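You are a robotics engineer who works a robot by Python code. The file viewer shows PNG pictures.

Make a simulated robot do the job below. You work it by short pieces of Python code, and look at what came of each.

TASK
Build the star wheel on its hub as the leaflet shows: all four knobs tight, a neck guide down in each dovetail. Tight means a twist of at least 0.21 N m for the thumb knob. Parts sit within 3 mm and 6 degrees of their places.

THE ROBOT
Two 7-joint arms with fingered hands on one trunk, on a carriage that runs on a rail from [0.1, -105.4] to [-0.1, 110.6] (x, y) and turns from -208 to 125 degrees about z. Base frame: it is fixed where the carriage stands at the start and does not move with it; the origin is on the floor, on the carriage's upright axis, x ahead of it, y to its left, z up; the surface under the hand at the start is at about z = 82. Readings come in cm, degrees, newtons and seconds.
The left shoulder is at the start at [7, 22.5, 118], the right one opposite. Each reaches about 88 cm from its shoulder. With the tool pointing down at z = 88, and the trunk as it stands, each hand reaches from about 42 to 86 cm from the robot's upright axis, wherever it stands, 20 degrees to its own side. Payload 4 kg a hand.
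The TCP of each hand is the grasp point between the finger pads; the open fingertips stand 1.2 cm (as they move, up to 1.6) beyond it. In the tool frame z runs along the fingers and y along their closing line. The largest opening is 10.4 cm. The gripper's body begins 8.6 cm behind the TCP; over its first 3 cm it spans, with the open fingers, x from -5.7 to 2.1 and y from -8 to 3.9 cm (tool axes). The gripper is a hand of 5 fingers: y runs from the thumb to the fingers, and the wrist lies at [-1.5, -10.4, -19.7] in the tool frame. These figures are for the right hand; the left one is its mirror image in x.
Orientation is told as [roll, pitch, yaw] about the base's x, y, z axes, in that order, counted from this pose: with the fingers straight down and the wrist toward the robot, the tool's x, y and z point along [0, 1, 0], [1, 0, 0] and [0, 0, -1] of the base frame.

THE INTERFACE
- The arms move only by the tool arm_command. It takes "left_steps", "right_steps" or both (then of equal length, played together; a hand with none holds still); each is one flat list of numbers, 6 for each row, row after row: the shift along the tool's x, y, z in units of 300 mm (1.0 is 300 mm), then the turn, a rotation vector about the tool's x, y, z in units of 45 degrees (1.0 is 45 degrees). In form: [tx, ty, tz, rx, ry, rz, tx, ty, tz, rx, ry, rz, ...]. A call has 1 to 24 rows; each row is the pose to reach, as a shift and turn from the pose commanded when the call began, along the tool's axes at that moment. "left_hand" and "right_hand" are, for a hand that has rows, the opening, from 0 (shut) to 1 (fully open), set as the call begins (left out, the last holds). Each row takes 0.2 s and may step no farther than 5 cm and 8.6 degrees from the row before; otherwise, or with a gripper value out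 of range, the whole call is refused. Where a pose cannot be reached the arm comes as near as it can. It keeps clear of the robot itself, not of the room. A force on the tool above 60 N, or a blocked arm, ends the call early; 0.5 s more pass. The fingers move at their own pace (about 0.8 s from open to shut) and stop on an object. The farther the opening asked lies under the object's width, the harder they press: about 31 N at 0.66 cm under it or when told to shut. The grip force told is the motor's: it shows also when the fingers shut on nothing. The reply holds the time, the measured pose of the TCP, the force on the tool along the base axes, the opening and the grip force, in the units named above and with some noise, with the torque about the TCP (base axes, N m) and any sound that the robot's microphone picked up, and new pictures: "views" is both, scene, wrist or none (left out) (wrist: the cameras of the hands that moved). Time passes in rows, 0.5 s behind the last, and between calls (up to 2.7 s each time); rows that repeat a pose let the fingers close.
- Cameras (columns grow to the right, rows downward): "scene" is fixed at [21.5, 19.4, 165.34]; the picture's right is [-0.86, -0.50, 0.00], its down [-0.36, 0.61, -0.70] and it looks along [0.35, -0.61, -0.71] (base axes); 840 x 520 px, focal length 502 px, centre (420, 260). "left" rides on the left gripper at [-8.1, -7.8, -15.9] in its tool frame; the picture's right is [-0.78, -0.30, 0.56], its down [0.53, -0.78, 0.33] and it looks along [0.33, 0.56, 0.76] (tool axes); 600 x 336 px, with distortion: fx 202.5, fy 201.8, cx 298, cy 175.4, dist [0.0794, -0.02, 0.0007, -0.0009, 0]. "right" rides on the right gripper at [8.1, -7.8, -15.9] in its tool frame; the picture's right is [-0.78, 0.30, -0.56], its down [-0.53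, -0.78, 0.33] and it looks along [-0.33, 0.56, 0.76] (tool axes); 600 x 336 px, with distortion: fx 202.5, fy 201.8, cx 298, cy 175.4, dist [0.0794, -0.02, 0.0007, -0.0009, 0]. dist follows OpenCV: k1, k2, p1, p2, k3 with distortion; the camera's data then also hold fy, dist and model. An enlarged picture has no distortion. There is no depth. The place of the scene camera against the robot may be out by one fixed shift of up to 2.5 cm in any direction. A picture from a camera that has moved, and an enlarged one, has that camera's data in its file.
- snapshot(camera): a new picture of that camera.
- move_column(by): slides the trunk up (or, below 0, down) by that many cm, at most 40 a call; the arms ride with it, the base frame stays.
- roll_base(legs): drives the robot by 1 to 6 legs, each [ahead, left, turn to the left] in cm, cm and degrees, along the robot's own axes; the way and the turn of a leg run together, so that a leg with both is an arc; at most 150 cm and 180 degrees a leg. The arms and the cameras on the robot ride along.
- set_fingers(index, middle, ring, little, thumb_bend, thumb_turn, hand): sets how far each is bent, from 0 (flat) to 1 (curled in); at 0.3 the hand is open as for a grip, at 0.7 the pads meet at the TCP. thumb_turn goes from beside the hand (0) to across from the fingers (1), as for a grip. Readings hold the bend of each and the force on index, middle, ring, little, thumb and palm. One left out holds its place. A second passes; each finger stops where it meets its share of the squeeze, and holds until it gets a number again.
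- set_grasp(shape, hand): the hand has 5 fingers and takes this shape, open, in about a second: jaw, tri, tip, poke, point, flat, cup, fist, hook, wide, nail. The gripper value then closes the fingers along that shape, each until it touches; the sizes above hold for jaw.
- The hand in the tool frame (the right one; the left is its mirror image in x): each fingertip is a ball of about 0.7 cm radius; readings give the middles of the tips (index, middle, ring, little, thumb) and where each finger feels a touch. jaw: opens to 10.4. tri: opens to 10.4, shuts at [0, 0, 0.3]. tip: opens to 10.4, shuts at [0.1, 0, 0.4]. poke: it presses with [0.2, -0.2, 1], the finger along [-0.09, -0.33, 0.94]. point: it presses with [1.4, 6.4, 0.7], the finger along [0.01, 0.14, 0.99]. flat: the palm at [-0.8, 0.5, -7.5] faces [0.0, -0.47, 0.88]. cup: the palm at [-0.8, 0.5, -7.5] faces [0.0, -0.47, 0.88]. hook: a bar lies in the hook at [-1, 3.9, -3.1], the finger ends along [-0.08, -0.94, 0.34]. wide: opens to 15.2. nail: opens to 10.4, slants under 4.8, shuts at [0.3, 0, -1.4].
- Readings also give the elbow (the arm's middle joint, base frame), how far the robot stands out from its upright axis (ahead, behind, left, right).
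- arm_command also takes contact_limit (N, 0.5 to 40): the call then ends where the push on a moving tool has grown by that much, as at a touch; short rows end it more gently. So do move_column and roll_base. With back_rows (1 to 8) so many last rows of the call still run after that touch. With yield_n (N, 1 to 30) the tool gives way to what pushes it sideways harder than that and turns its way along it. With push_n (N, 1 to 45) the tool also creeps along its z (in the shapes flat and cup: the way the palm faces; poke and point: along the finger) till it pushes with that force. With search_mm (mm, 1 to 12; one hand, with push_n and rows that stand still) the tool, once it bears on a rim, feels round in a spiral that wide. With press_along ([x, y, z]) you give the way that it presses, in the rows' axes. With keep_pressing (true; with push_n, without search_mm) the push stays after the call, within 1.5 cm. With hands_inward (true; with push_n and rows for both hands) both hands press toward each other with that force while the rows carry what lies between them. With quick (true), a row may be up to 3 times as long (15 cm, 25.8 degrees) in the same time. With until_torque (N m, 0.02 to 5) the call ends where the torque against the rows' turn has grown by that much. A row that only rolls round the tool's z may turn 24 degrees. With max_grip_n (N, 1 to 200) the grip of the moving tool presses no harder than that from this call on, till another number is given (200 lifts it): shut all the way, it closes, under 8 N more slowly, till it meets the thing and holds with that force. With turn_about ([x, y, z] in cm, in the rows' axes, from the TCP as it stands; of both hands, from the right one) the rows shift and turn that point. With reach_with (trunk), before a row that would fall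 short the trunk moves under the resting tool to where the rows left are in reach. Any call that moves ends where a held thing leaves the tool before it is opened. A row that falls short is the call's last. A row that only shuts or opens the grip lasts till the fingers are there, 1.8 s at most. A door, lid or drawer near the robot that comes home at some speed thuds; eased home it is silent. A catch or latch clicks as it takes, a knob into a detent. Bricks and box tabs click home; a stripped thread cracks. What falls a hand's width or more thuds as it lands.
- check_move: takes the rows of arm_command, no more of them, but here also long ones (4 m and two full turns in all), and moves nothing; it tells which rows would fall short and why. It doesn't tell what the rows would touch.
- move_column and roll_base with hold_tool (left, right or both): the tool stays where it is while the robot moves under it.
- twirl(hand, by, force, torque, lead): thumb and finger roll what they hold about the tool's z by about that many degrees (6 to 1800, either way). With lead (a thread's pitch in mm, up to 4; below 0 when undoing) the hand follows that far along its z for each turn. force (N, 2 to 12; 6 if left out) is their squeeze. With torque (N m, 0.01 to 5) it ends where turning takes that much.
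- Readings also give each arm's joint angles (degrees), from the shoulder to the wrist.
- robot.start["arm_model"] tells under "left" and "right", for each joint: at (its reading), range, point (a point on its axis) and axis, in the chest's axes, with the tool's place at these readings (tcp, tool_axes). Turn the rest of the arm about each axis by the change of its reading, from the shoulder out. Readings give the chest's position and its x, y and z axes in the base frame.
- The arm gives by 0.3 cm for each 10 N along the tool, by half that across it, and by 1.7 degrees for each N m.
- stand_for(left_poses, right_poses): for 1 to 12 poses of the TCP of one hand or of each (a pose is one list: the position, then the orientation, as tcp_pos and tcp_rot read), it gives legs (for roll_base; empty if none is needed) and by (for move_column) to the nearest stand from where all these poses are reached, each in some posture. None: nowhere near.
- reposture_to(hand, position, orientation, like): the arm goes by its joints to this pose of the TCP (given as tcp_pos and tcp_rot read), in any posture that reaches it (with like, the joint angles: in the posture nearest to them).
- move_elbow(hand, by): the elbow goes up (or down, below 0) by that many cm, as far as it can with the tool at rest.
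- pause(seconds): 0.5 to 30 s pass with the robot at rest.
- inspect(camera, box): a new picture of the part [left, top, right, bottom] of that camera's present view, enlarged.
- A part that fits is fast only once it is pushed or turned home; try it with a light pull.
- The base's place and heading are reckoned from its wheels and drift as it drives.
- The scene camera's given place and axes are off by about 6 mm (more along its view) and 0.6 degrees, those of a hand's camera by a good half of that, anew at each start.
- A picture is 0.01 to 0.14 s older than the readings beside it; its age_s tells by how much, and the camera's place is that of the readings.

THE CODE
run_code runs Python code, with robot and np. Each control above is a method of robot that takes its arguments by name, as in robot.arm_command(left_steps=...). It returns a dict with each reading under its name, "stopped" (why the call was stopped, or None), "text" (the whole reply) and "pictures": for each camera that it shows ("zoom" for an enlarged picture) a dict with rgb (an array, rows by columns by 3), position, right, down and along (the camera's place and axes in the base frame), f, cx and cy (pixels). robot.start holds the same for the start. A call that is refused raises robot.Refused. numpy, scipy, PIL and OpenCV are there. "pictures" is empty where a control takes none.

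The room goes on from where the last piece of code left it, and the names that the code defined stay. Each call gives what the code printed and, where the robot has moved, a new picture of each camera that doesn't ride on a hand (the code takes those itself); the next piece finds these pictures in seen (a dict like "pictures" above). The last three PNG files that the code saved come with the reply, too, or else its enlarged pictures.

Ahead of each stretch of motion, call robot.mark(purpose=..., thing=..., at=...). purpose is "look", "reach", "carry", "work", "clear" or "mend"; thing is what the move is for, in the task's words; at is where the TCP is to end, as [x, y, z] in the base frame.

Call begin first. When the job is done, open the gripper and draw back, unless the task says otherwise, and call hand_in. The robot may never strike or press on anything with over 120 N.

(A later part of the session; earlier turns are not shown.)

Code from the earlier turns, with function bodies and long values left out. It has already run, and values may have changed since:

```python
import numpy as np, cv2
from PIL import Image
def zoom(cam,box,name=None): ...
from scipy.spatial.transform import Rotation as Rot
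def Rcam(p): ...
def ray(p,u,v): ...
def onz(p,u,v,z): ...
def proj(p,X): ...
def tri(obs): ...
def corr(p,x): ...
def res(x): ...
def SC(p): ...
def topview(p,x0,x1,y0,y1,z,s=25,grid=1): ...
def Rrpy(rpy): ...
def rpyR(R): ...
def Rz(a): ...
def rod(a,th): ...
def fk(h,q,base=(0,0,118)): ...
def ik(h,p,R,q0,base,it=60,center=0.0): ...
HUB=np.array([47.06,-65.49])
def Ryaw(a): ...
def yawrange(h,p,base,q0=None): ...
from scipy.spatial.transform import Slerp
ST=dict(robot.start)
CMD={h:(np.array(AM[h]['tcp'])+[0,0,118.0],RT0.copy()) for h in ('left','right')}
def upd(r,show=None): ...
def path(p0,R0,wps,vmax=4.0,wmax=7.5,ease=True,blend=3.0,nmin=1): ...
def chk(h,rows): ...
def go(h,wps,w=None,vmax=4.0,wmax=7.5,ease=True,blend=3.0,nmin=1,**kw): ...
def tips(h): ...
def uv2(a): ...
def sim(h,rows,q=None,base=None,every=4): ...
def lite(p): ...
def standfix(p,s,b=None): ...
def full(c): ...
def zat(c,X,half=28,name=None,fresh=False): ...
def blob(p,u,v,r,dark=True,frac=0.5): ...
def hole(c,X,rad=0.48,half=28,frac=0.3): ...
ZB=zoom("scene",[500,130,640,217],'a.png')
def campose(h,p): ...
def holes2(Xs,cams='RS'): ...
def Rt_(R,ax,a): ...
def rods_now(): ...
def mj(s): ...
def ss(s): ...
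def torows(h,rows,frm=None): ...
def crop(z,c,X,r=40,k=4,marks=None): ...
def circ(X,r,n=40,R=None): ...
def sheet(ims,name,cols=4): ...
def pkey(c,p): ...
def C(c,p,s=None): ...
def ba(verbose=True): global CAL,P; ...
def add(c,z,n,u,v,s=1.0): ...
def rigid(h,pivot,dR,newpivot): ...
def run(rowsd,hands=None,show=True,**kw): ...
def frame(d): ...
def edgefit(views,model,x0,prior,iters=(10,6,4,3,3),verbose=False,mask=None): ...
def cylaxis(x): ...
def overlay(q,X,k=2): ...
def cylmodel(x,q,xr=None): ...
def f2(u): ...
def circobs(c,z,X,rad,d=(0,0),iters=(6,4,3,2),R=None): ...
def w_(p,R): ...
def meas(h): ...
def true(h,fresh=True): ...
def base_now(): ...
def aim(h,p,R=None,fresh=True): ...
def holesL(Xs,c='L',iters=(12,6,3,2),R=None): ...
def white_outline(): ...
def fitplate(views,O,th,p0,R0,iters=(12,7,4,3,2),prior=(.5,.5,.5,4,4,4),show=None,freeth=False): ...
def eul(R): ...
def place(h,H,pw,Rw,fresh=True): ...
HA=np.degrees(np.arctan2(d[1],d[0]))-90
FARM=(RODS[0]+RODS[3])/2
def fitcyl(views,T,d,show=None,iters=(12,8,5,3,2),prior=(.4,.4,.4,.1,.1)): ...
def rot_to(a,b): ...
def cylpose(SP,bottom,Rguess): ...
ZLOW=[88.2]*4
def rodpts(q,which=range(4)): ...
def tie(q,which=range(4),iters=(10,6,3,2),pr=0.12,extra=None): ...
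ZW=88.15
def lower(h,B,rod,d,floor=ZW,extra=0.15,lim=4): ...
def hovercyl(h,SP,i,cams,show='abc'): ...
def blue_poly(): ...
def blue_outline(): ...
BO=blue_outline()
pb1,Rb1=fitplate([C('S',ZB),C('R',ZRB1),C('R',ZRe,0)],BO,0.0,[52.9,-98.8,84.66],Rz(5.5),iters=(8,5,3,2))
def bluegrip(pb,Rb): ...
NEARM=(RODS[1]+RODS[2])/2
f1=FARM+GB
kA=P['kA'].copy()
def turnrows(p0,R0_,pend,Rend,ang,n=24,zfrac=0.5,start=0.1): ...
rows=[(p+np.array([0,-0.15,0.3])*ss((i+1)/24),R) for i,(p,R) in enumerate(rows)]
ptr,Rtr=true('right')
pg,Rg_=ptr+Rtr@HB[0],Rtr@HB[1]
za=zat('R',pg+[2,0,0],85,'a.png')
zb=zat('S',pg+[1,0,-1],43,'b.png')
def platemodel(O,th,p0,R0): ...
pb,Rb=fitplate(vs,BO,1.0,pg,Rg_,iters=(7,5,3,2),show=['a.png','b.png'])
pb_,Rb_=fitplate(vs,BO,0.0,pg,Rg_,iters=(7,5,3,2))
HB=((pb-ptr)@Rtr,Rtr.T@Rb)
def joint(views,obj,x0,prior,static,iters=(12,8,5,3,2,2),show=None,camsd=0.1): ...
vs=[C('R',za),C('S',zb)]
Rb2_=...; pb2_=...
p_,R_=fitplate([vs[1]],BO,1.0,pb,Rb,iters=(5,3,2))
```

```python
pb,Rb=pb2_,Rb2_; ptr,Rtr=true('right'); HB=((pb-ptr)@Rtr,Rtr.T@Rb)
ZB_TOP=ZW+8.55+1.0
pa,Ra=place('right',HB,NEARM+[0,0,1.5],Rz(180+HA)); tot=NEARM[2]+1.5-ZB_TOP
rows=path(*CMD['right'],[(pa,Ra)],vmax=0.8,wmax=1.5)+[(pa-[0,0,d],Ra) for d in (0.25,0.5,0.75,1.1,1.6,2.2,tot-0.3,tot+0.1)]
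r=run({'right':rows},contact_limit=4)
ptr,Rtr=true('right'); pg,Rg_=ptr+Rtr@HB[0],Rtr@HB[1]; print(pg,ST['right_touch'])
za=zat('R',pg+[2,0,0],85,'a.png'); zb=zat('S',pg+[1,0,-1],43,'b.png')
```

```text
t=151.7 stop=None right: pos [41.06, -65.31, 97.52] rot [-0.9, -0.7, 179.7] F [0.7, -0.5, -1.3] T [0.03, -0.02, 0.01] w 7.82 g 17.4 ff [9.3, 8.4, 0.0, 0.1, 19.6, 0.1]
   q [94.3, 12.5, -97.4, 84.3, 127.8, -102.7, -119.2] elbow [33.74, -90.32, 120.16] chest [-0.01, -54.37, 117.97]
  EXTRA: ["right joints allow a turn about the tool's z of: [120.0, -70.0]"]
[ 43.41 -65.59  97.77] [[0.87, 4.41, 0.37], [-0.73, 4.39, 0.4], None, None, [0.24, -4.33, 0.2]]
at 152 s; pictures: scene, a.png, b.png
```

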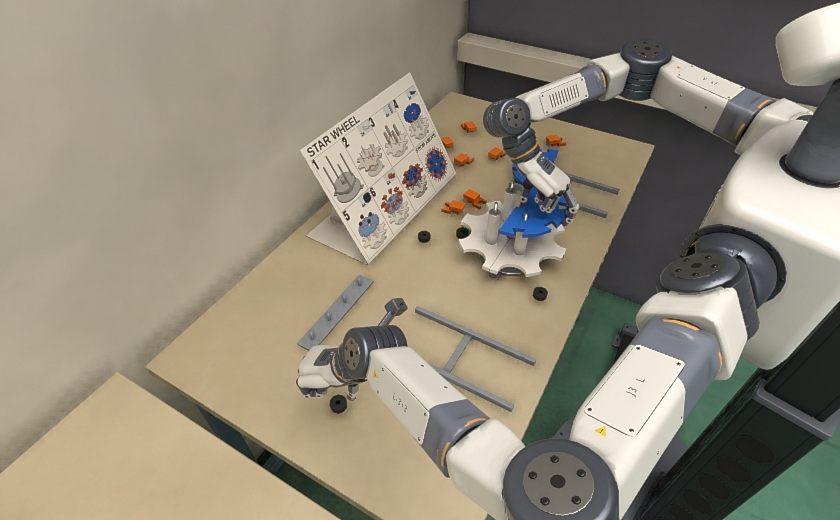

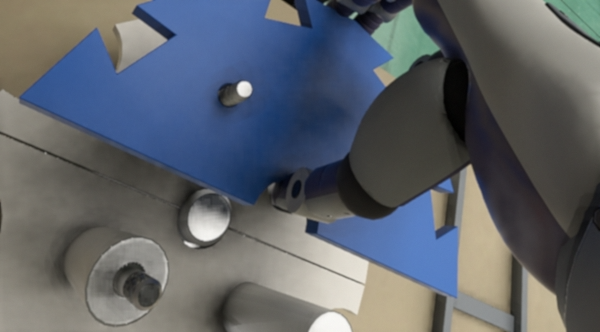

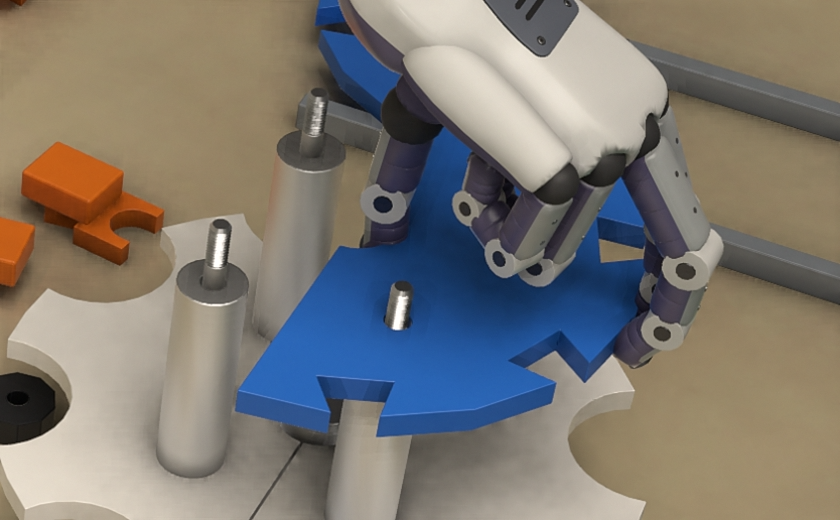

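```python
p0,R0_=CMD['right']
r=run({'right':[(p0+[-0.04,0,-d],R0_) for d in (0.12,0.24,0.36,0.48)]},contact_limit=2.5)
ptr,Rtr=true('right'); print(ptr+Rtr@HB[0])
robot.mark(purpose="clear",thing="blue half",at=[41,-65.4,103])
r=run({'right':[CMD['right']]},{'right':1.0})
zb=zat('S',pg+[1,0,-1],43); za=zat('R',pg+[2,0,0],85)
m,pose=platemodel(BO,1.0,np.r_[NEARM[:2],97.6],Rz(180))
x=joint([C('R',za),C('S',zb)],m,np.zeros(6),[.5,.5,.5,4,4,4],lambda q:rodpts(q,[0,3]),show='ab'); pbn,Rbn=pose(x); print(pbn,eul(Rbn),'err',pbn-NEARM)
```

```text
t=153.0 stop=stopped in row 4 (right hand): the force on the tool changed by as much as was asked; the commanded pose now lies on the row's line, as far along as the tool got right: pos [41.2, -65.32, 97.31] rot [-0.9, -0.7, 179.7] F [1.4, -0.6, -1.2] T [0.02, 0.04, 0.02] w 7.82 g 18.3 ff [9.8, 8.0, 0.0, 0.1, 19.8, 0.1]
   q [94.1, 12.5, -97.3, 84.4, 127.5, -102.7, -119.1] elbow [33.55, -90.44, 120.21] chest [0.0, -54.36, 117.97]
  EXTRA: ["right joints allow a turn about the tool's z of: [120.0, -70.0]", "stopped in row 4 (right hand): the force on the tool changed by as much as was asked; the commanded pose now lies on the row's line, as far along as the tool got"]
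[ 43.49 -65.48  97.62]
t=154.5 stop=None right: pos [41.2, -65.33, 97.32] rot [-0.9, -0.7, 179.7] F [0.1, 0.5, -0.4] T [-0.04, -0.01, 0.02] w 10.0 g 0.0 ff [0.1, 0.1, 0.0, 0.0, 0.1, 0.0]
   q [94.1, 12.5, -97.3, 84.4, 127.6, -102.7, -119.1] elbow [33.55, -90.44, 120.21] chest [-0.02, -54.36, 117.97]
  EXTRA: ["right joints allow a turn about the tool's z of: [120.0, -70.0]"]
edgefit n 231 inl 228 med 0.34
  shifts [[-0.09, -0.02, 0.08], [-0.02, 0.0, -0.0]]
[ 43.63 -65.43  97.56] [  0.24   0.35 179.55] err [-0.01 -0.04 -1.74]
at 155 s; pictures: scene, a.png, b.png
```

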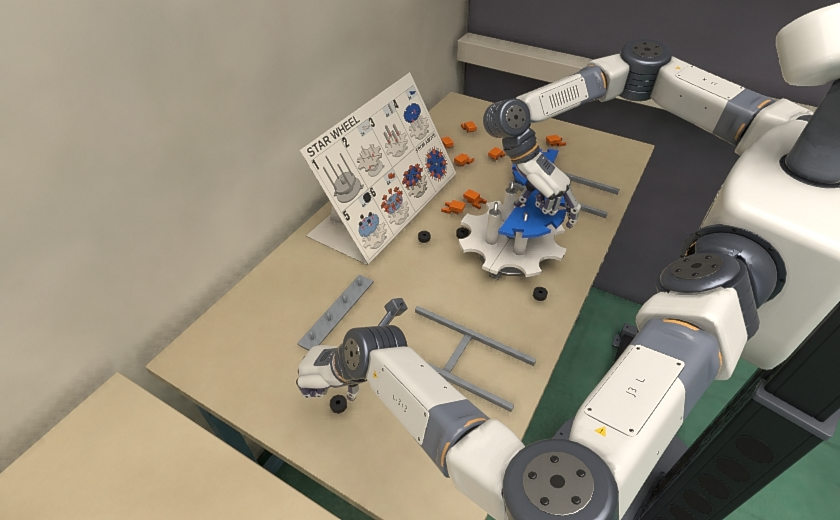

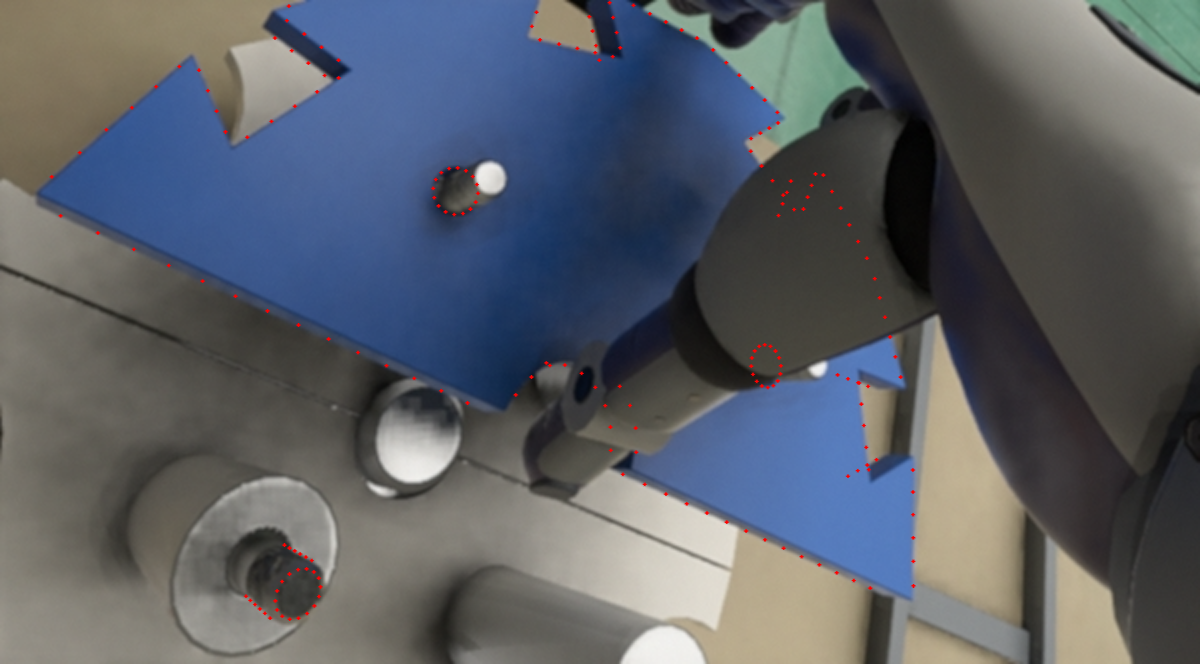

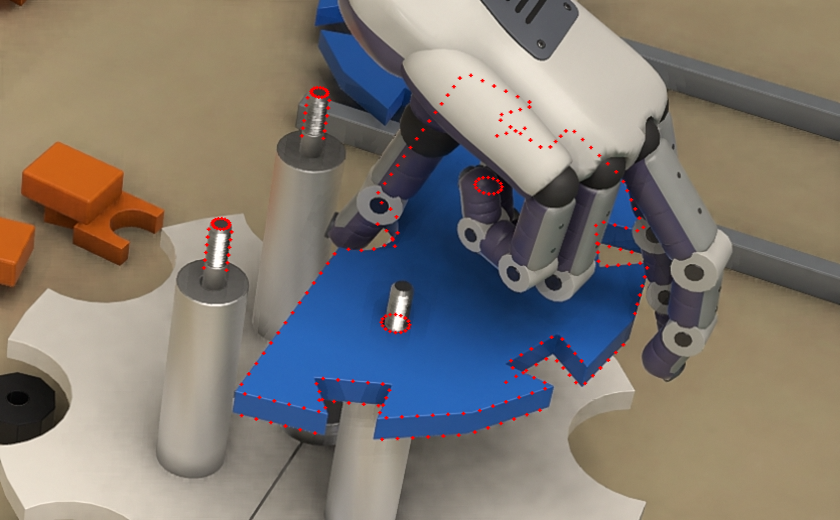

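```python
ZB_TOP=97.56
g1,G1=bluegrip(pb1,Rb1)
robot.mark(purpose="reach",thing="blue half",at=[float(v) for v in g1])
p0,R0_=CMD['right']; pend=g1+[0,0.3,4.5]; n=24
v=np.ones(n); v[:3]=[0,0.3,0.8]; v[-1]=0.5; sa=np.cumsum(v)/v.sum(); ang=5.5-179.7
rest=Rot.from_matrix((Rz(ang)@R0_).T@G1).as_rotvec(); rows=[]
for i in range(n):
    s=(i+1)/n; p=p0+(pend-p0)*ss((s-0.1)/0.85); p[2]=p0[2]+5.5*ss(s/0.16)+(pend[2]-p0[2]-5.5)*ss((s-0.5)/0.5)
    rows.append((p,Rz(ang*sa[i])@R0_@Rot.from_rotvec(rest*s).as_matrix()))
print(abs(ang)/v.sum(),chk('right',rows))
seq=rows[1::3]+[rows[-1],(g1,G1),(g1+[0,0,15],G1),(f1+[0,0,3],Ryaw(0)),(f1+[0,0,-2],Ryaw(0))]
print(robot.check_move(right_steps=torows('right',seq))['text'])
```

```text
8.064814814814813 every row is in reach
right fingertips at the last pose, as now bent (base frame): [[61.3, -97.4, 88.6], [61.4, -99.1, 88.5], [55.0, -101.3, 94.5], [55.0, -102.5, 95.2], [49.5, -99.3, 88.8]]
every row is in reach
right fingertips at the last pose, as now bent (base frame): [[58.8, -65.0, 96.9], [58.8, -66.7, 96.8], [52.2, -68.3, 102.8], [52.1, -69.5, 103.5], [46.9, -65.8, 97.1]]
at 155 s; pictures: scene
```

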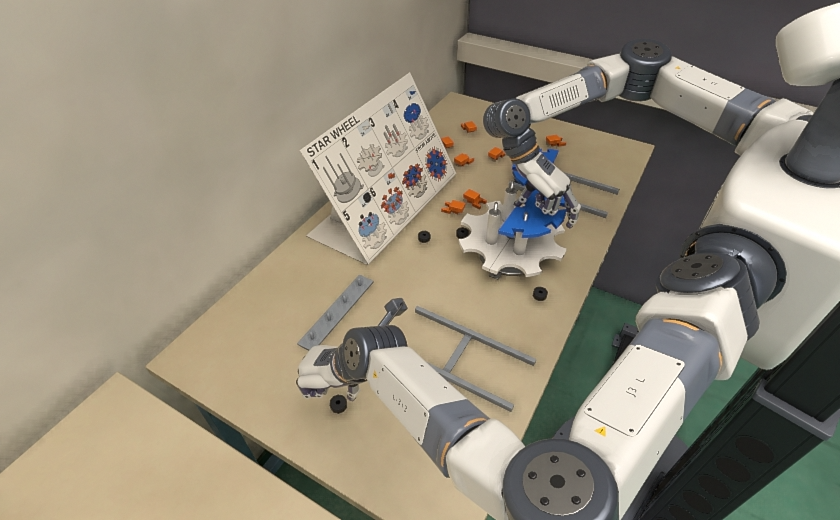

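```python
r=run({'right':rows})
za=zat('R',pb1,70)
pb1n,Rb1n=fitplate([C('R',za),C('S',ZB)],BO,1.0,pb1,Rb1,iters=(8,5,3,2),show=['a.png']); print(pb1n,eul(Rb1n))
ZG=[zat('R',np.array([68,-100,83.]),70,'b.png')]
assert np.linalg.norm(pb1n-pb1)<0.3
g1,G1=bluegrip(pb1n,Rz(eul(Rb1n)[2])); g1[2]=84.57-0.3
r=go('right',[aim('right',g1,G1)],vmax=2,contact_limit=8)
print(true('right')[0]-g1)
assert not r['stopped']
r=run({'right':[CMD['right']]},{'right':0.0},max_grip_n=18)
print(ST['right_fingertips'],ST['right_touch'])
za=zat('R',pb1,80,'c.png')
```

```text
t=159.8 stop=None right: pos [55.29, -98.72, 89.06] rot [0.0, -0.1, 5.4] F [0.1, 0.2, -0.6] T [0.0, 0.02, -0.01] w 10.0 g 0.1 ff [0.1, 0.1, 0.0, 0.0, 0.0, 0.0]
   q [100.6, 55.2, -121.2, 89.0, 82.2, -32.3, 23.0] elbow [16.14, -108.91, 120.52] chest [0.09, -54.35, 117.61]
  EXTRA: ["right joints allow a turn about the tool's z of: [170.0, 0.0]"]
edgefit n 192 inl 189 med 0.29
[ 53.01 -98.97  84.52] [-0.19  0.04  5.49]
t=162.1 stop=None right: pos [55.7, -98.9, 84.21] rot [-0.2, 0.1, 5.9] F [-0.3, -0.1, 0.5] T [0.0, 0.03, 0.0] w 10.0 g 0.1 ff [0.1, 0.0, 0.0, 0.1, 0.0, 0.0]
   q [94.4, 53.1, -121.0, 85.0, 80.2, -27.3, 22.9] elbow [17.73, -107.73, 118.39] chest [0.1, -54.35, 117.62]
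  EXTRA: ["right joints allow a turn about the tool's z of: [0.0, 0.0]"]
[ 0.19 -0.12 -0.  ]
t=163.8 stop=None right: pos [55.68, -98.87, 84.25] rot [-0.2, 0.1, 5.9] F [-0.6, -0.5, 0.3] T [0.0, 0.0, 0.02] w 8.47 g 18.1 ff [7.4, 8.8, 0.0, 0.0, 16.8, 0.1]
   q [94.4, 53.1, -121.0, 85.1, 80.1, -27.3, 23.1] elbow [17.62, -108.38, 118.32] chest [0.09, -54.33, 117.62]
  EXTRA: ["right joints allow a turn about the tool's z of: [0.0, 0.0]"]
[[0.89, 4.64, 0.45], [-0.87, 4.63, 0.4], [-2.5, -0.71, -6.05], [-3.6, -0.86, -6.59], [0.06, -5.13, 0.22]] [[0.78, 4.13, 0.36], [-0.82, 4.17, 0.38], None, None, [-0.03, -4.56, 0.05]]
at 164 s; pictures: scene, a.png, b.png, c.png
```

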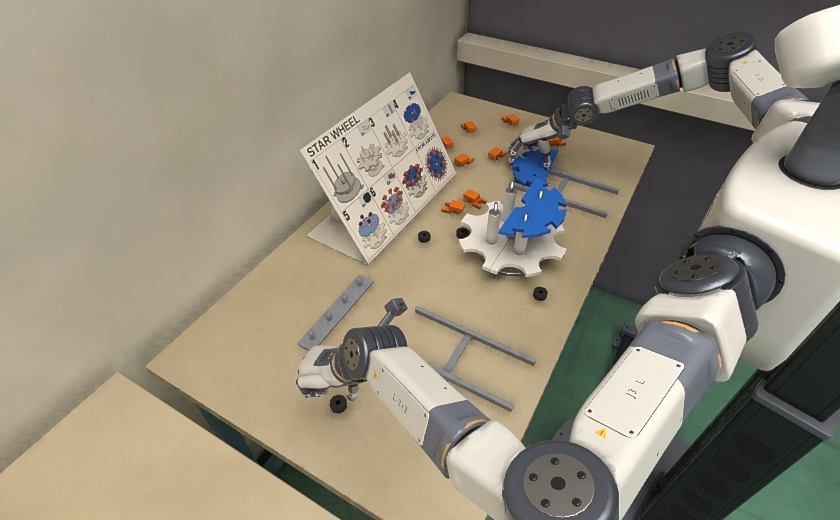

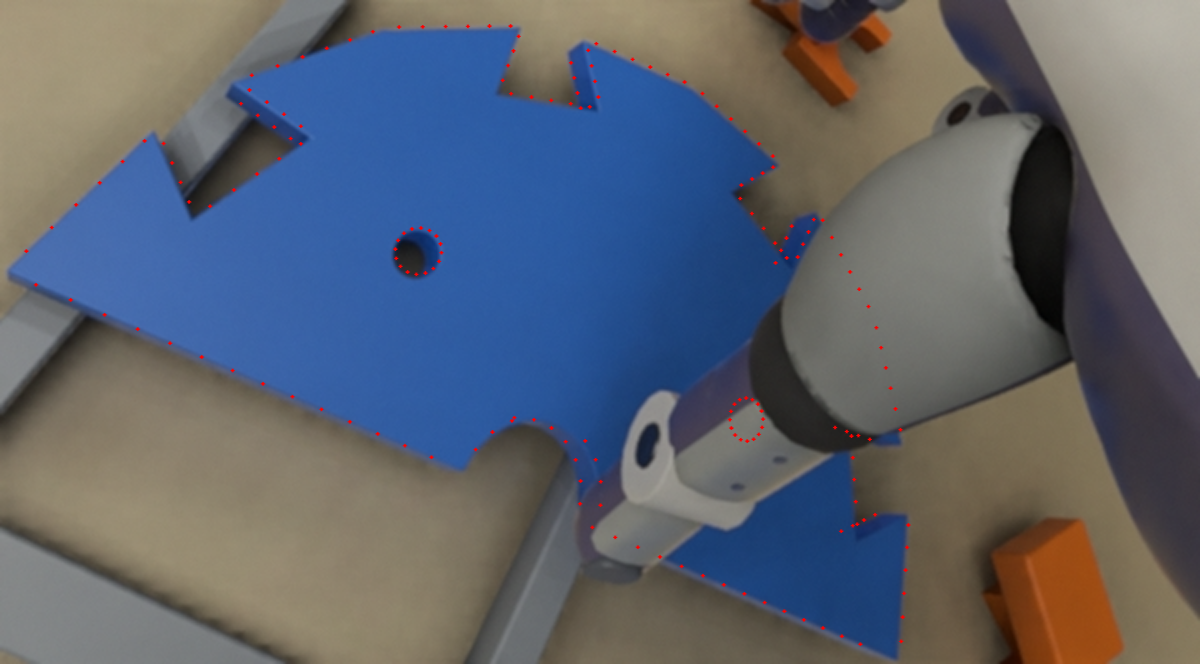

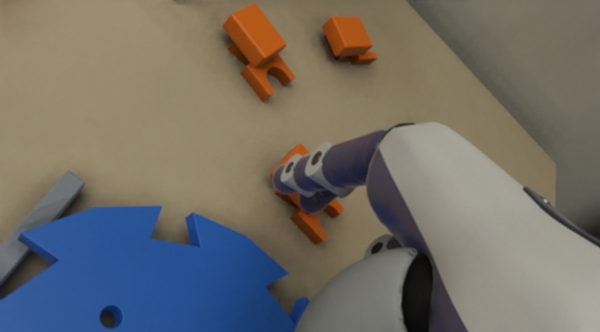

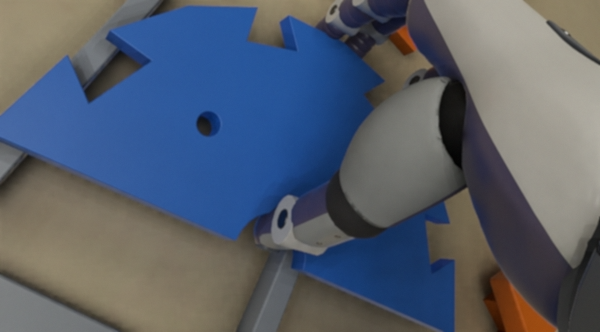

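```python
robot.mark(purpose="carry",thing="blue half",at=[53.1,-65.4,97.3])
ptr,Rtr=true('right'); HB=((pb1n-ptr)@Rtr,Rtr.T@Rz(5.49))
pend,Rend=place('right',HB,FARM+[0.05,0,2.9],Rz(HA)); p0,R0_=CMD['right']; n=18; rows=[]; sl=Slerp([0,1],Rot.from_matrix([R0_,Rend]))
for i in range(n):
    s=(i+1)/n; p=p0+(pend-p0)*ss((s-0.15)/0.85); p[2]=p0[2]+(pend[2]-p0[2])*ss(s/0.52); rows.append((p,sl(s).as_matrix()))
print(np.array([p for p,R in rows])[3:11]); c=chk('right',rows+[(pend-[0,0,5],Rend)]); print(c); assert c.startswith('every')
r=run({'right':rows})
ptr,Rtr=true('right'); pg,Rg_=ptr+Rtr@HB[0],Rtr@HB[1]; print(ST['right_touch'])
za=zat('R',pg+[-2,0,0],85); zb=zat('S',pg+[-1,0,-1],43)
ZLOW[1]=ZLOW[2]=97.8
m,pose=platemodel(BO,1.0,pg,Rg_)
x=joint([C('R',za),C('S',zb)],m,np.zeros(6),[.5,.5,.5,4,4,4],lambda q:rodpts(q,[1,2]),show='ab'); pb,Rb=pose(x); print(pb,eul(Rb),'err',pb-FARM)
```

```text
[[ 55.71 -97.64  91.02]
 [ 55.61 -96.29  93.83]
 [ 55.46 -94.34  96.56]
 [ 55.28 -91.91  98.96]
 [ 55.07 -89.1  100.75]
 [ 54.83 -86.03 101.68]
 [ 54.59 -82.8  101.76]
 [ 54.34 -79.54 101.76]]
every row is in reach
right fingertips at the last pose, as now bent (base frame): [[57.8, -64.5, 96.4], [57.8, -66.3, 96.4], [52.5, -67.9, 102.8], [52.4, -69.0, 103.4], [48.1, -65.4, 96.5]]
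t=167.8 stop=None right: pos [53.22, -65.22, 101.79] rot [-0.4, -0.2, 0.4] F [-1.0, 0.1, -0.9] T [0.01, -0.04, -0.03] w 8.47 g 18.1 ff [7.7, 9.2, 0.1, 0.0, 17.2, 0.0]
   q [112.9, 21.2, -109.9, 107.7, 68.9, -63.7, 82.0] elbow [28.94, -94.44, 129.98] chest [0.01, -54.44, 118.02]
  EXTRA: ["right joints allow a turn about the tool's z of: [130.0, -200.0]"]
[[0.74, 4.22, 0.49], [-0.86, 4.11, 0.29], None, None, [-0.03, -4.61, 0.04]]
edgefit n 260 inl 258 med 0.22
  shifts [[-0.16, 0.07, 0.06], [-0.02, 0.0, -0.02]]
[ 50.3  -65.24 102.04] [-0.91 -0.14  0.04] err [-0.14  0.14  2.75]
at 168 s; pictures: scene, a.png, b.png
```

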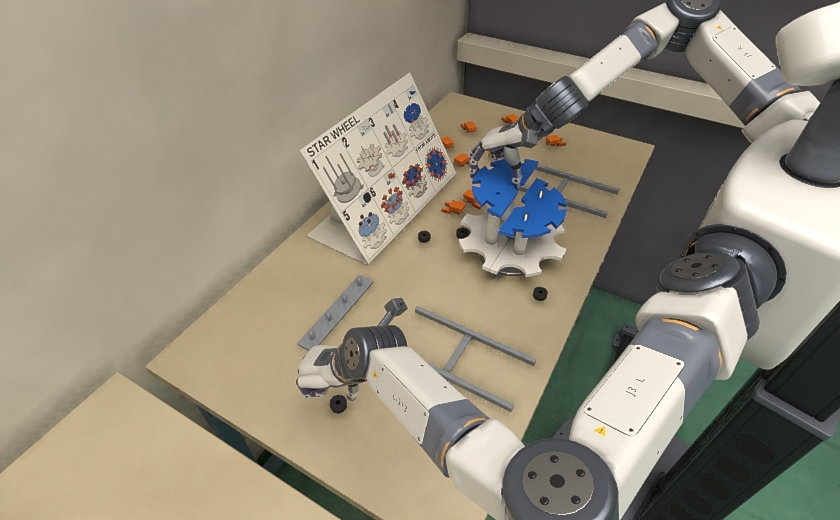

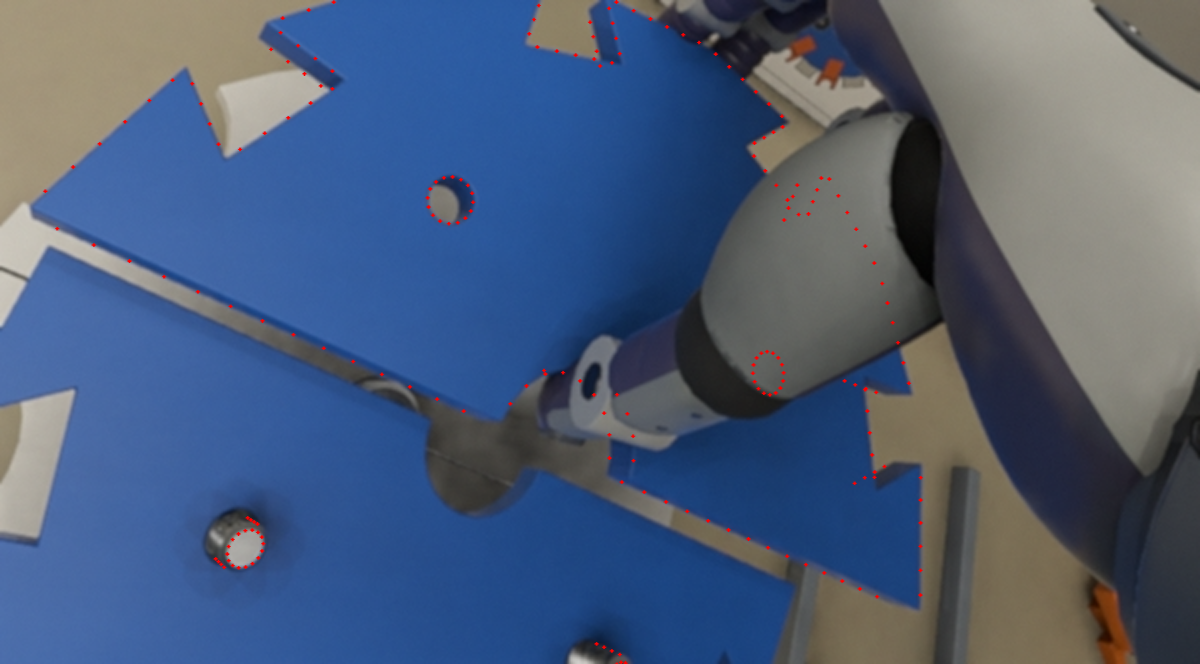

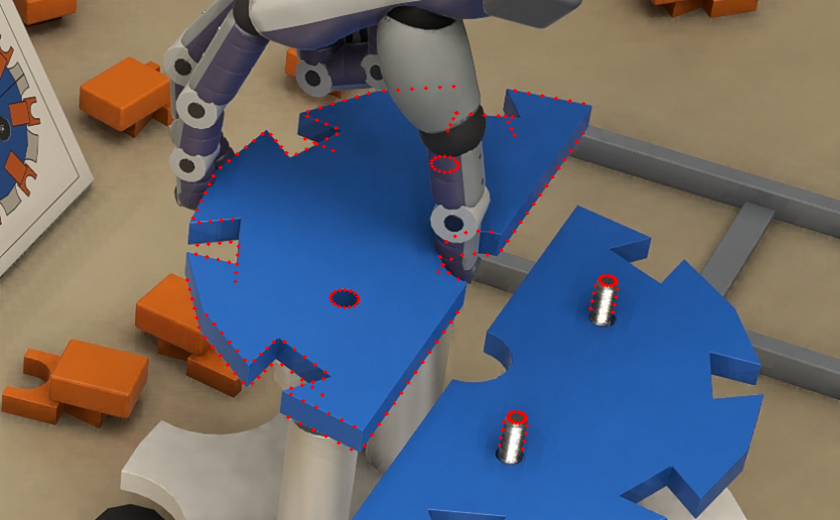

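```python
HB=((pb-ptr)@Rtr,Rtr.T@Rb)
pa,Ra=place('right',HB,FARM+[0.02,0,1.5],Rz(HA-0.15)); tot=FARM[2]+1.5-ZB_TOP
rows=path(*CMD['right'],[(pa,Ra)],vmax=0.8,wmax=1.5)+[(pa+[o,0,-d],Ra) for o,d in ((0,0.25),(0,0.5),(0,0.75),(0.03,1.1),(0.08,1.6),(0.12,2.1),(0.12,2.5),(0.12,tot-0.3),(0.12,tot+0.1))]
r=run({'right':rows},contact_limit=4.5)
ptr,Rtr=true('right'); pg,Rg_=ptr+Rtr@HB[0],Rtr@HB[1]; print(pg,ST['right_touch'])
za=zat('R',pg+[-2,0,0],85); zb=zat('S',pg+[-2,0,0],43)
m,pose=platemodel(BO,0.0,pg,Rg_)
x=joint([C('R',za),C('S',zb)],m,np.zeros(6),[.5,.5,.5,4,4,4],lambda q:rodpts(q,[1,2]),show='ab'); pb,Rb=pose(x); print(pb,eul(Rb),'err',pb-FARM)
```

```text
t=170.1 stop=stopped in row 9 (right hand): the force on the tool changed by as much as was asked; the commanded pose now lies on the row's line, as far along as the tool got right: pos [53.26, -65.45, 99.89] rot [0.6, 0.3, 0.2] F [-0.7, 2.1, -1.9] T [0.01, -0.05, 0.0] w 8.48 g 17.9 ff [7.8, 8.6, 0.0, 0.1, 17.6, 0.0]
   q [111.0, 21.3, -111.4, 107.4, 66.8, -61.7, 83.2] elbow [29.43, -94.71, 128.9] chest [0.06, -54.2, 118.22]
  EXTRA: ["right joints allow a turn about the tool's z of: [140.0, -210.0]", "stopped in row 9 (right hand): the force on the tool changed by as much as was asked; the commanded pose now lies on the row's line, as far along as the tool got"]
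[ 50.72 -65.43 100.2 ] [[0.68, 4.18, 0.51], [-0.88, 4.08, 0.41], None, None, [0.06, -4.62, -0.04]]
edgefit n 225 inl 223 med 0.23
  shifts [[0.04, 0.08, 0.09], [-0.03, 0.06, 0.0]]
[ 50.47 -65.45 100.17] [-1.14  0.23  0.35] err [ 0.04 -0.07  0.89]
at 170 s; pictures: scene, a.png, b.png
```

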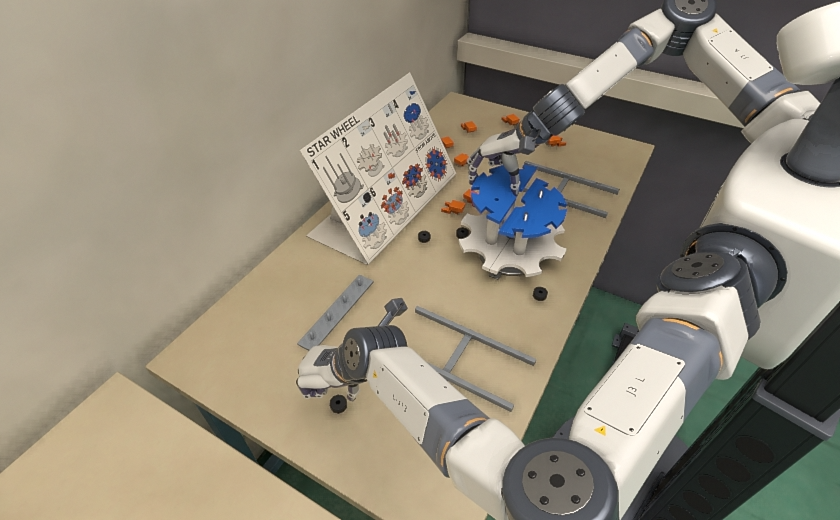

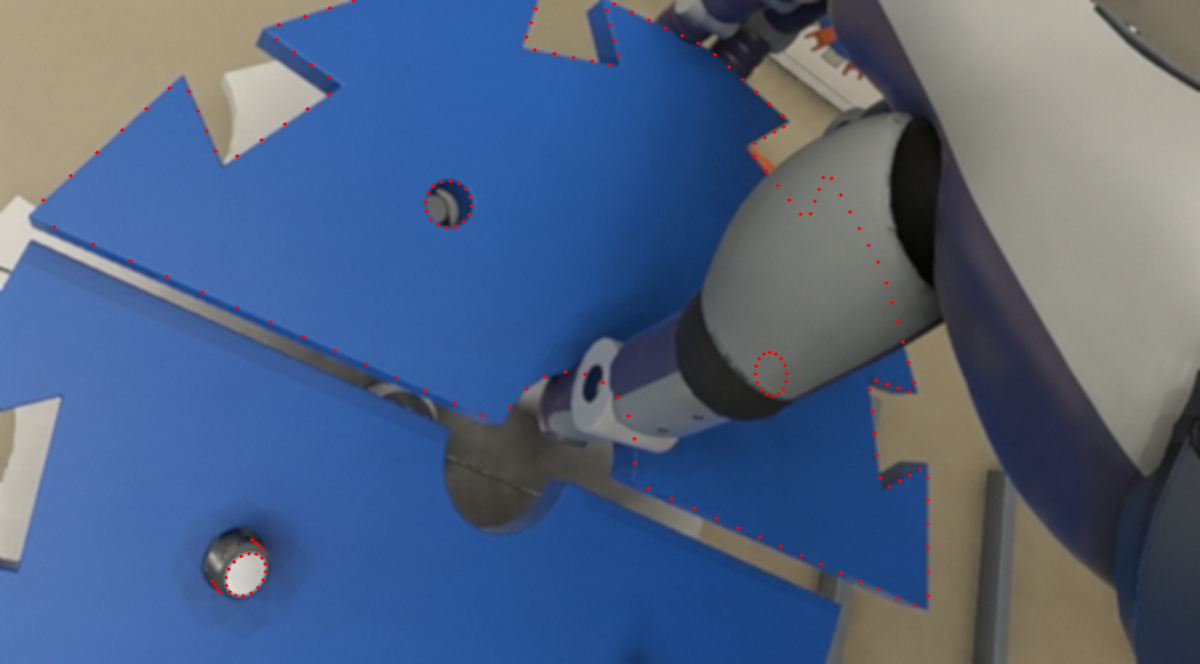

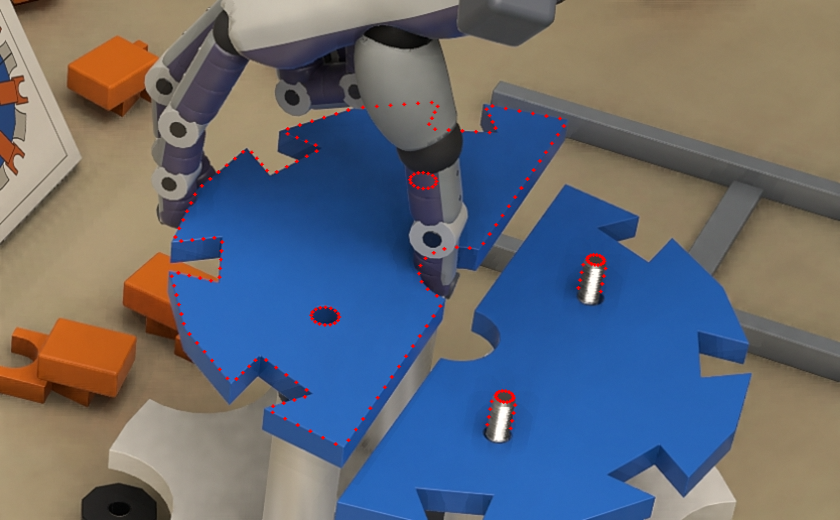

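```python
HB=((pb-ptr)@Rtr,Rtr.T@Rb)
p0,R0_=CMD['right']; tot=pb[2]-ZB_TOP; pa=p0+[-0.05,0.15,0]; Ra=Rot.from_euler('xz',[0.8,-0.3],degrees=True).as_matrix()@R0_
rows=[(pa,Ra)]+[(pa+[o,0,-d],Ra) for o,d in ((0,0.2),(0,0.45),(0.03,0.8),(0.08,1.2),(0.1,1.6),(0.1,2.0),(0.1,tot-0.25),(0.1,tot+0.1))]
r=run({'right':rows},contact_limit=5.5)
ptr,Rtr=true('right'); pg,Rg_=ptr+Rtr@HB[0],Rtr@HB[1]; print(pg,ST['right_touch'])
za=zat('R',pg+[-2,0,0],85); zb=zat('S',pg+[-2,0,0],43)
m,pose=platemodel(BO,0.0,pg,Rg_)
x=joint([C('R',za),C('S',zb)],m,np.zeros(6),[.5,.5,.5,4,4,4],lambda q:rodpts(q,[1,2]),show='ab'); pb,Rb=pose(x); print(pb,eul(Rb),'err',pb-FARM)
```

```text
t=172.4 stop=stopped in row 9 (right hand): the force on the tool changed by as much as was asked; the commanded pose now lies on the row's line, as far along as the tool got right: pos [53.35, -65.39, 98.26] rot [1.5, 0.3, -0.4] F [-0.1, -0.5, -0.7] T [-0.03, -0.03, 0.02] w 8.47 g 18.0 ff [7.7, 9.1, 0.0, 0.0, 17.8, 0.0]
   q [108.6, 21.4, -111.6, 107.5, 64.1, -61.1, 85.3] elbow [29.68, -94.92, 127.79] chest [0.02, -54.22, 118.22]
  EXTRA: ["right joints allow a turn about the tool's z of: [140.0, -210.0]", "stopped in row 9 (right hand): the force on the tool changed by as much as was asked; the commanded pose now lies on the row's line, as far along as the tool got"]
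[ 50.4 -65.2  98.6] [[0.66, 4.09, 0.39], [-0.88, 4.06, 0.37], None, None, [-0.09, -4.59, 0.0]]
edgefit n 193 inl 187 med 0.21
  shifts [[-0.04, 0.11, -0.13], [-0.14, 0.42, -0.0]]
[ 50.41 -65.28  98.91] [0.34 0.52 0.26] err [-0.03  0.1  -0.38]
at 172 s; pictures: scene, a.png, b.png
```

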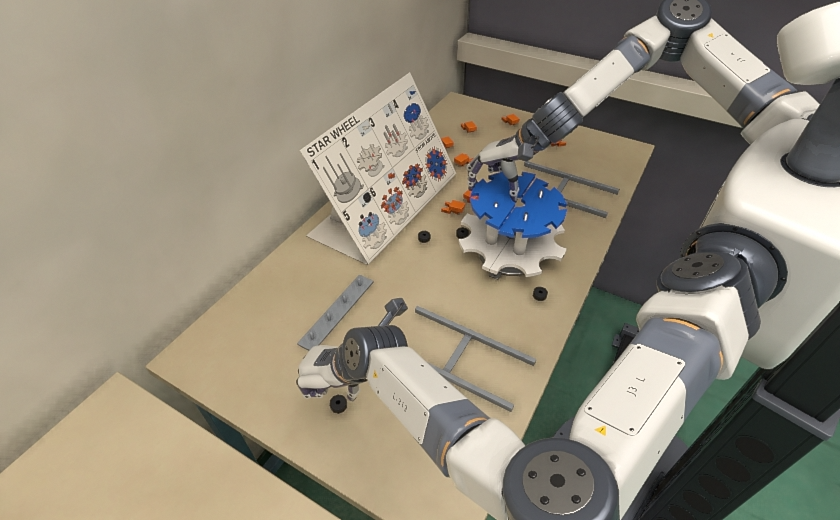

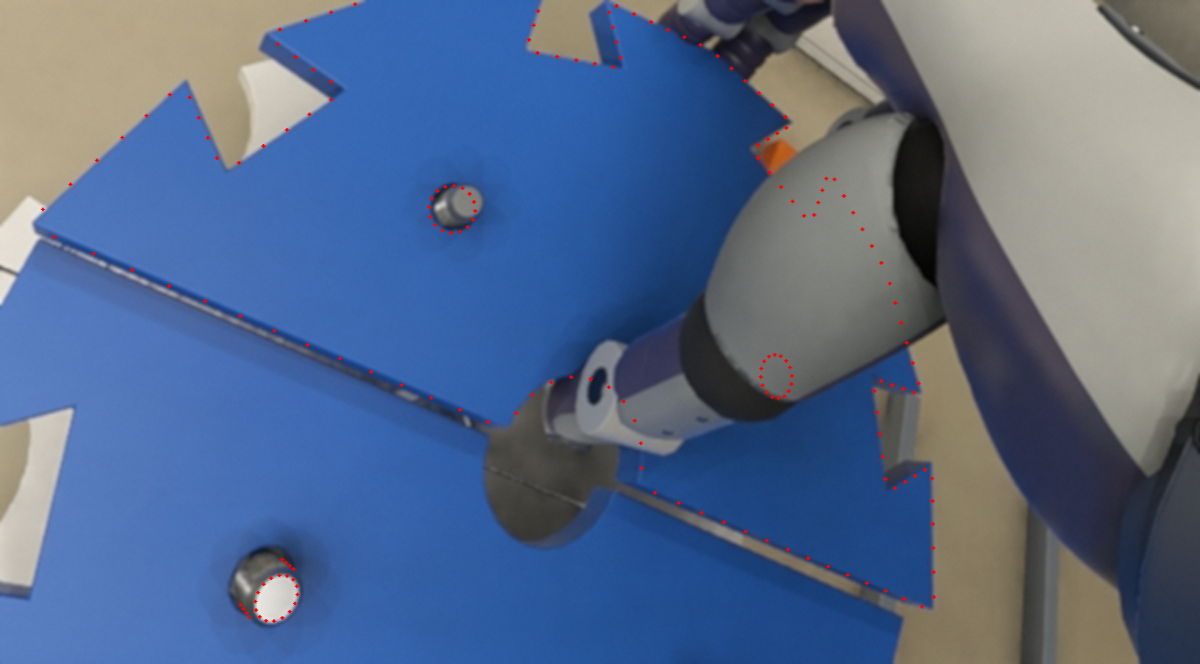

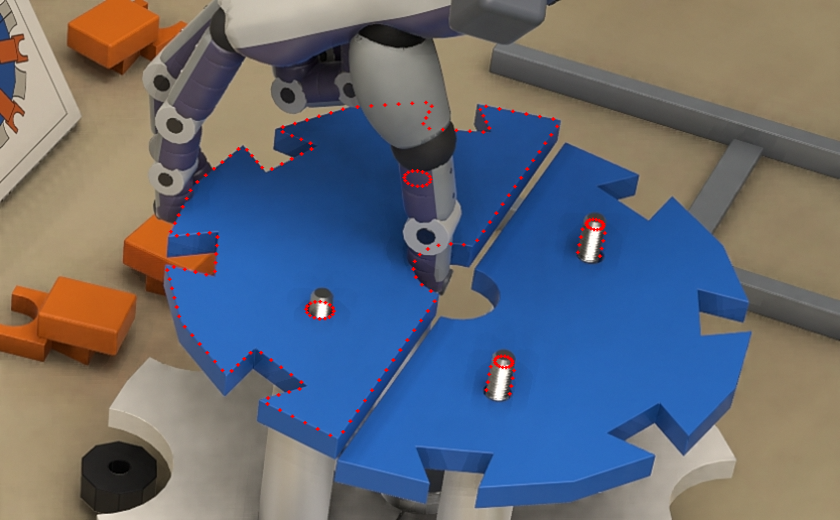

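```python
z1=zat('R',np.array([47.05,-57,97.6]),28,'a.png'); z2=zat('R',np.array([47.05,-73,97.6]),28,'b.png'); z3=zat('S',np.array([47.05,-65,97.8]),30,'c.png')
vs=[C('S',zb),C('S',z3)]
p_,R_=fitplate(vs,BO,0.0,np.r_[FARM[:2],98.6],np.eye(3),iters=(7,5,3,2),prior=(.2,.1,.3,2,2,2)); print('far',p_,eul(R_))
p2_,R2_=fitplate(vs,BO,0.0,pbn,Rbn,iters=(7,5,3,2),prior=(.2,.1,.3,2,2,2)); print('near',p2_,eul(R2_))
for s in(-1,1): print(s,'far edge',p_+R_@[-3.31,10.4*s,-1],'near edge',p2_+R2_@[-3.31,-10.4*s,0])
```

```text
edgefit n 199 inl 199 med 0.18
far [ 50.27 -64.9   98.88] [0.3  0.56 0.23]
edgefit n 228 inl 226 med 0.2
near [ 43.49 -64.98  97.9 ] [ -0.02   0.14 179.55]
-1 far edge [ 46.99 -75.31  97.86] near edge [ 46.72 -75.41  97.9 ]
1 far edge [ 46.91 -54.51  97.97] near edge [ 46.88 -54.61  97.91]
at 172 s; pictures: a.png, b.png, c.png
```

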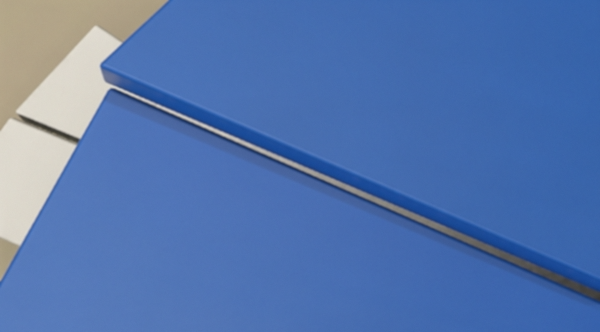

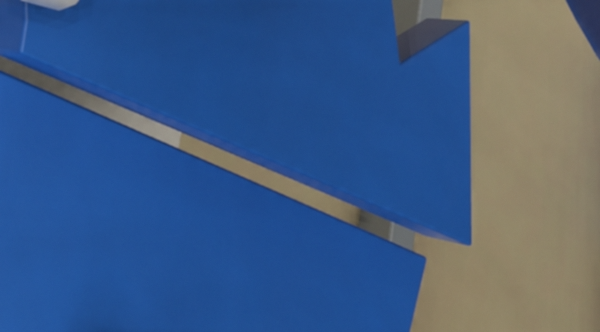

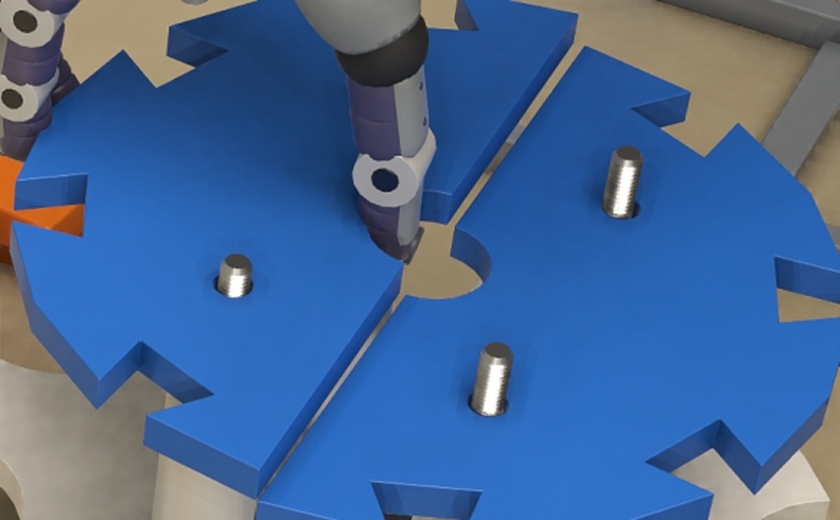

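```python
p0,R0_=CMD['right']; Ra=Rot.from_euler('xz',[-0.3,-0.6],degrees=True).as_matrix()@R0_; pa=p0+[0.03,-0.03,0.05]
rows=[(pa,Ra),(pa,Ra)]+[(pa+[0,0,-d],Ra) for d in (0.15,0.3,0.45,0.6,0.8,1.0,1.2)]
r=run({'right':rows},contact_limit=4)
ptr,Rtr=true('right'); pg,Rg_=ptr+Rtr@HB[0],Rtr@HB[1]; print(pg,ST['right_touch'])
z1=zat('R',np.array([47.05,-62,97.6]),70,'a.png'); z3=zat('S',np.array([47.05,-65,97.8]),43,'c.png')
```

```text
t=175.1 stop=stopped in row 9 (right hand): the force on the tool changed by as much as was asked; the commanded pose now lies on the row's line, as far along as the tool got right: pos [53.33, -65.41, 97.16] rot [1.2, 0.0, -0.8] F [-0.1, -0.1, 0.4] T [0.01, -0.02, 0.04] w 8.39 g 17.9 ff [7.5, 8.9, 0.0, 0.1, 17.2, 0.1]
   q [107.6, 21.0, -112.1, 107.5, 62.3, -61.5, 86.6] elbow [30.21, -94.61, 127.4] chest [0.06, -54.22, 118.22]
  EXTRA: ["right joints allow a turn about the tool's z of: [120.0, -210.0]", "stopped in row 9 (right hand): the force on the tool changed by as much as was asked; the commanded pose now lies on the row's line, as far along as the tool got"]
[ 50.37 -65.23  97.46] [[0.76, 4.11, 0.51], [-0.85, 4.11, 0.38], None, None, [0.0, -4.68, -0.07]]
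at 175 s; pictures: scene, a.png, c.png
```

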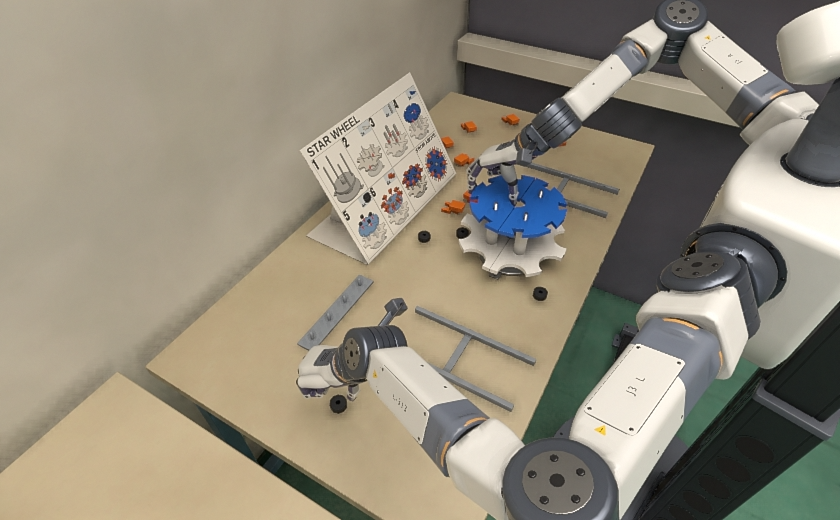

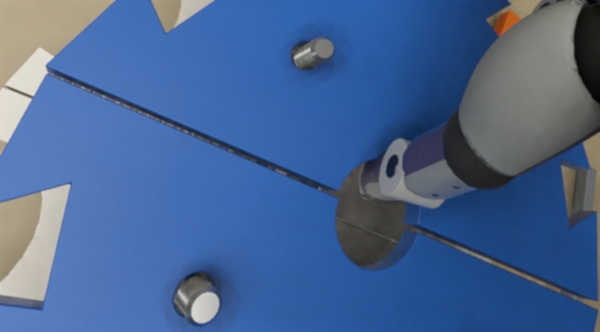

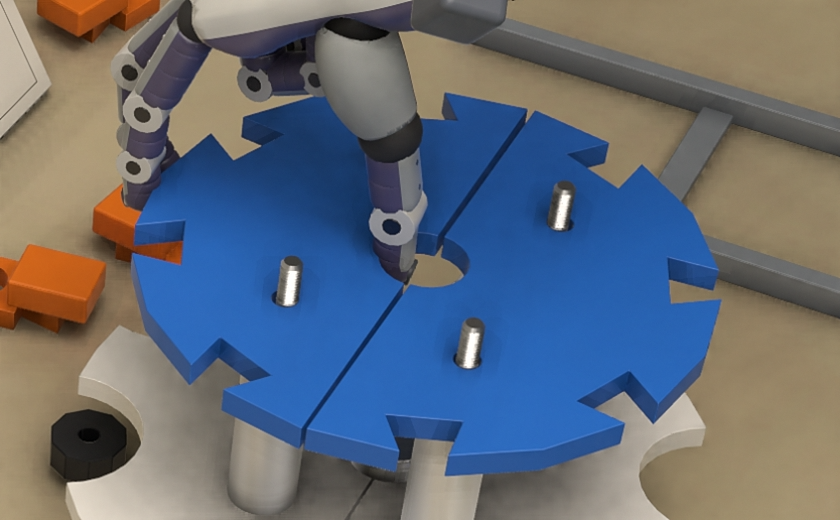

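```python
robot.mark(purpose="clear",thing="blue half",at=[48,-84,107])
r=run({'right':[CMD['right']]},{'right':0.92},show=False); print(ST['right_fingertips'],ST['right_finger forces'])
p0,R0_=CMD['right']
r=go('right',[(p0+[0,0,5.5],R0_),(np.array([49,-85,106]),Ryaw(20))],vmax=3.5,blend=2)
za=zat('L',kA,28,'a.png'); zb=zat('S',kA,30,'b.png'); zc=zat('R',np.r_[HUB,98],70,'c.png')
```

```text
EXTRA: ["right joints allow a turn about the tool's z of: [120.0, -210.0]"]
[[0.84, 5.16, 0.5], [-0.85, 5.49, 0.44], [-2.5, -0.63, -5.93], [-3.68, -0.72, -6.61], [0.03, -5.5, 0.33]] [0.0, 0.0, 0.0, 0.0, 0.1, 0.1]
t=179.0 stop=None right: pos [49.01, -85.53, 105.94] rot [-0.3, -0.3, 20.2] F [0.1, -0.2, 0.4] T [-0.01, 0.02, -0.01] w 9.53 g 0.2 ff [0.0, 0.1, 0.0, 0.0, 0.0, 0.0]
   q [116.1, 58.1, -109.3, 111.7, 89.7, -53.0, 23.2] elbow [13.61, -108.96, 126.26] chest [0.1, -54.24, 118.22]
  EXTRA: ["right joints allow a turn about the tool's z of: [170.0, -180.0]"]
at 179 s; pictures: scene, a.png, b.png, c.png
```

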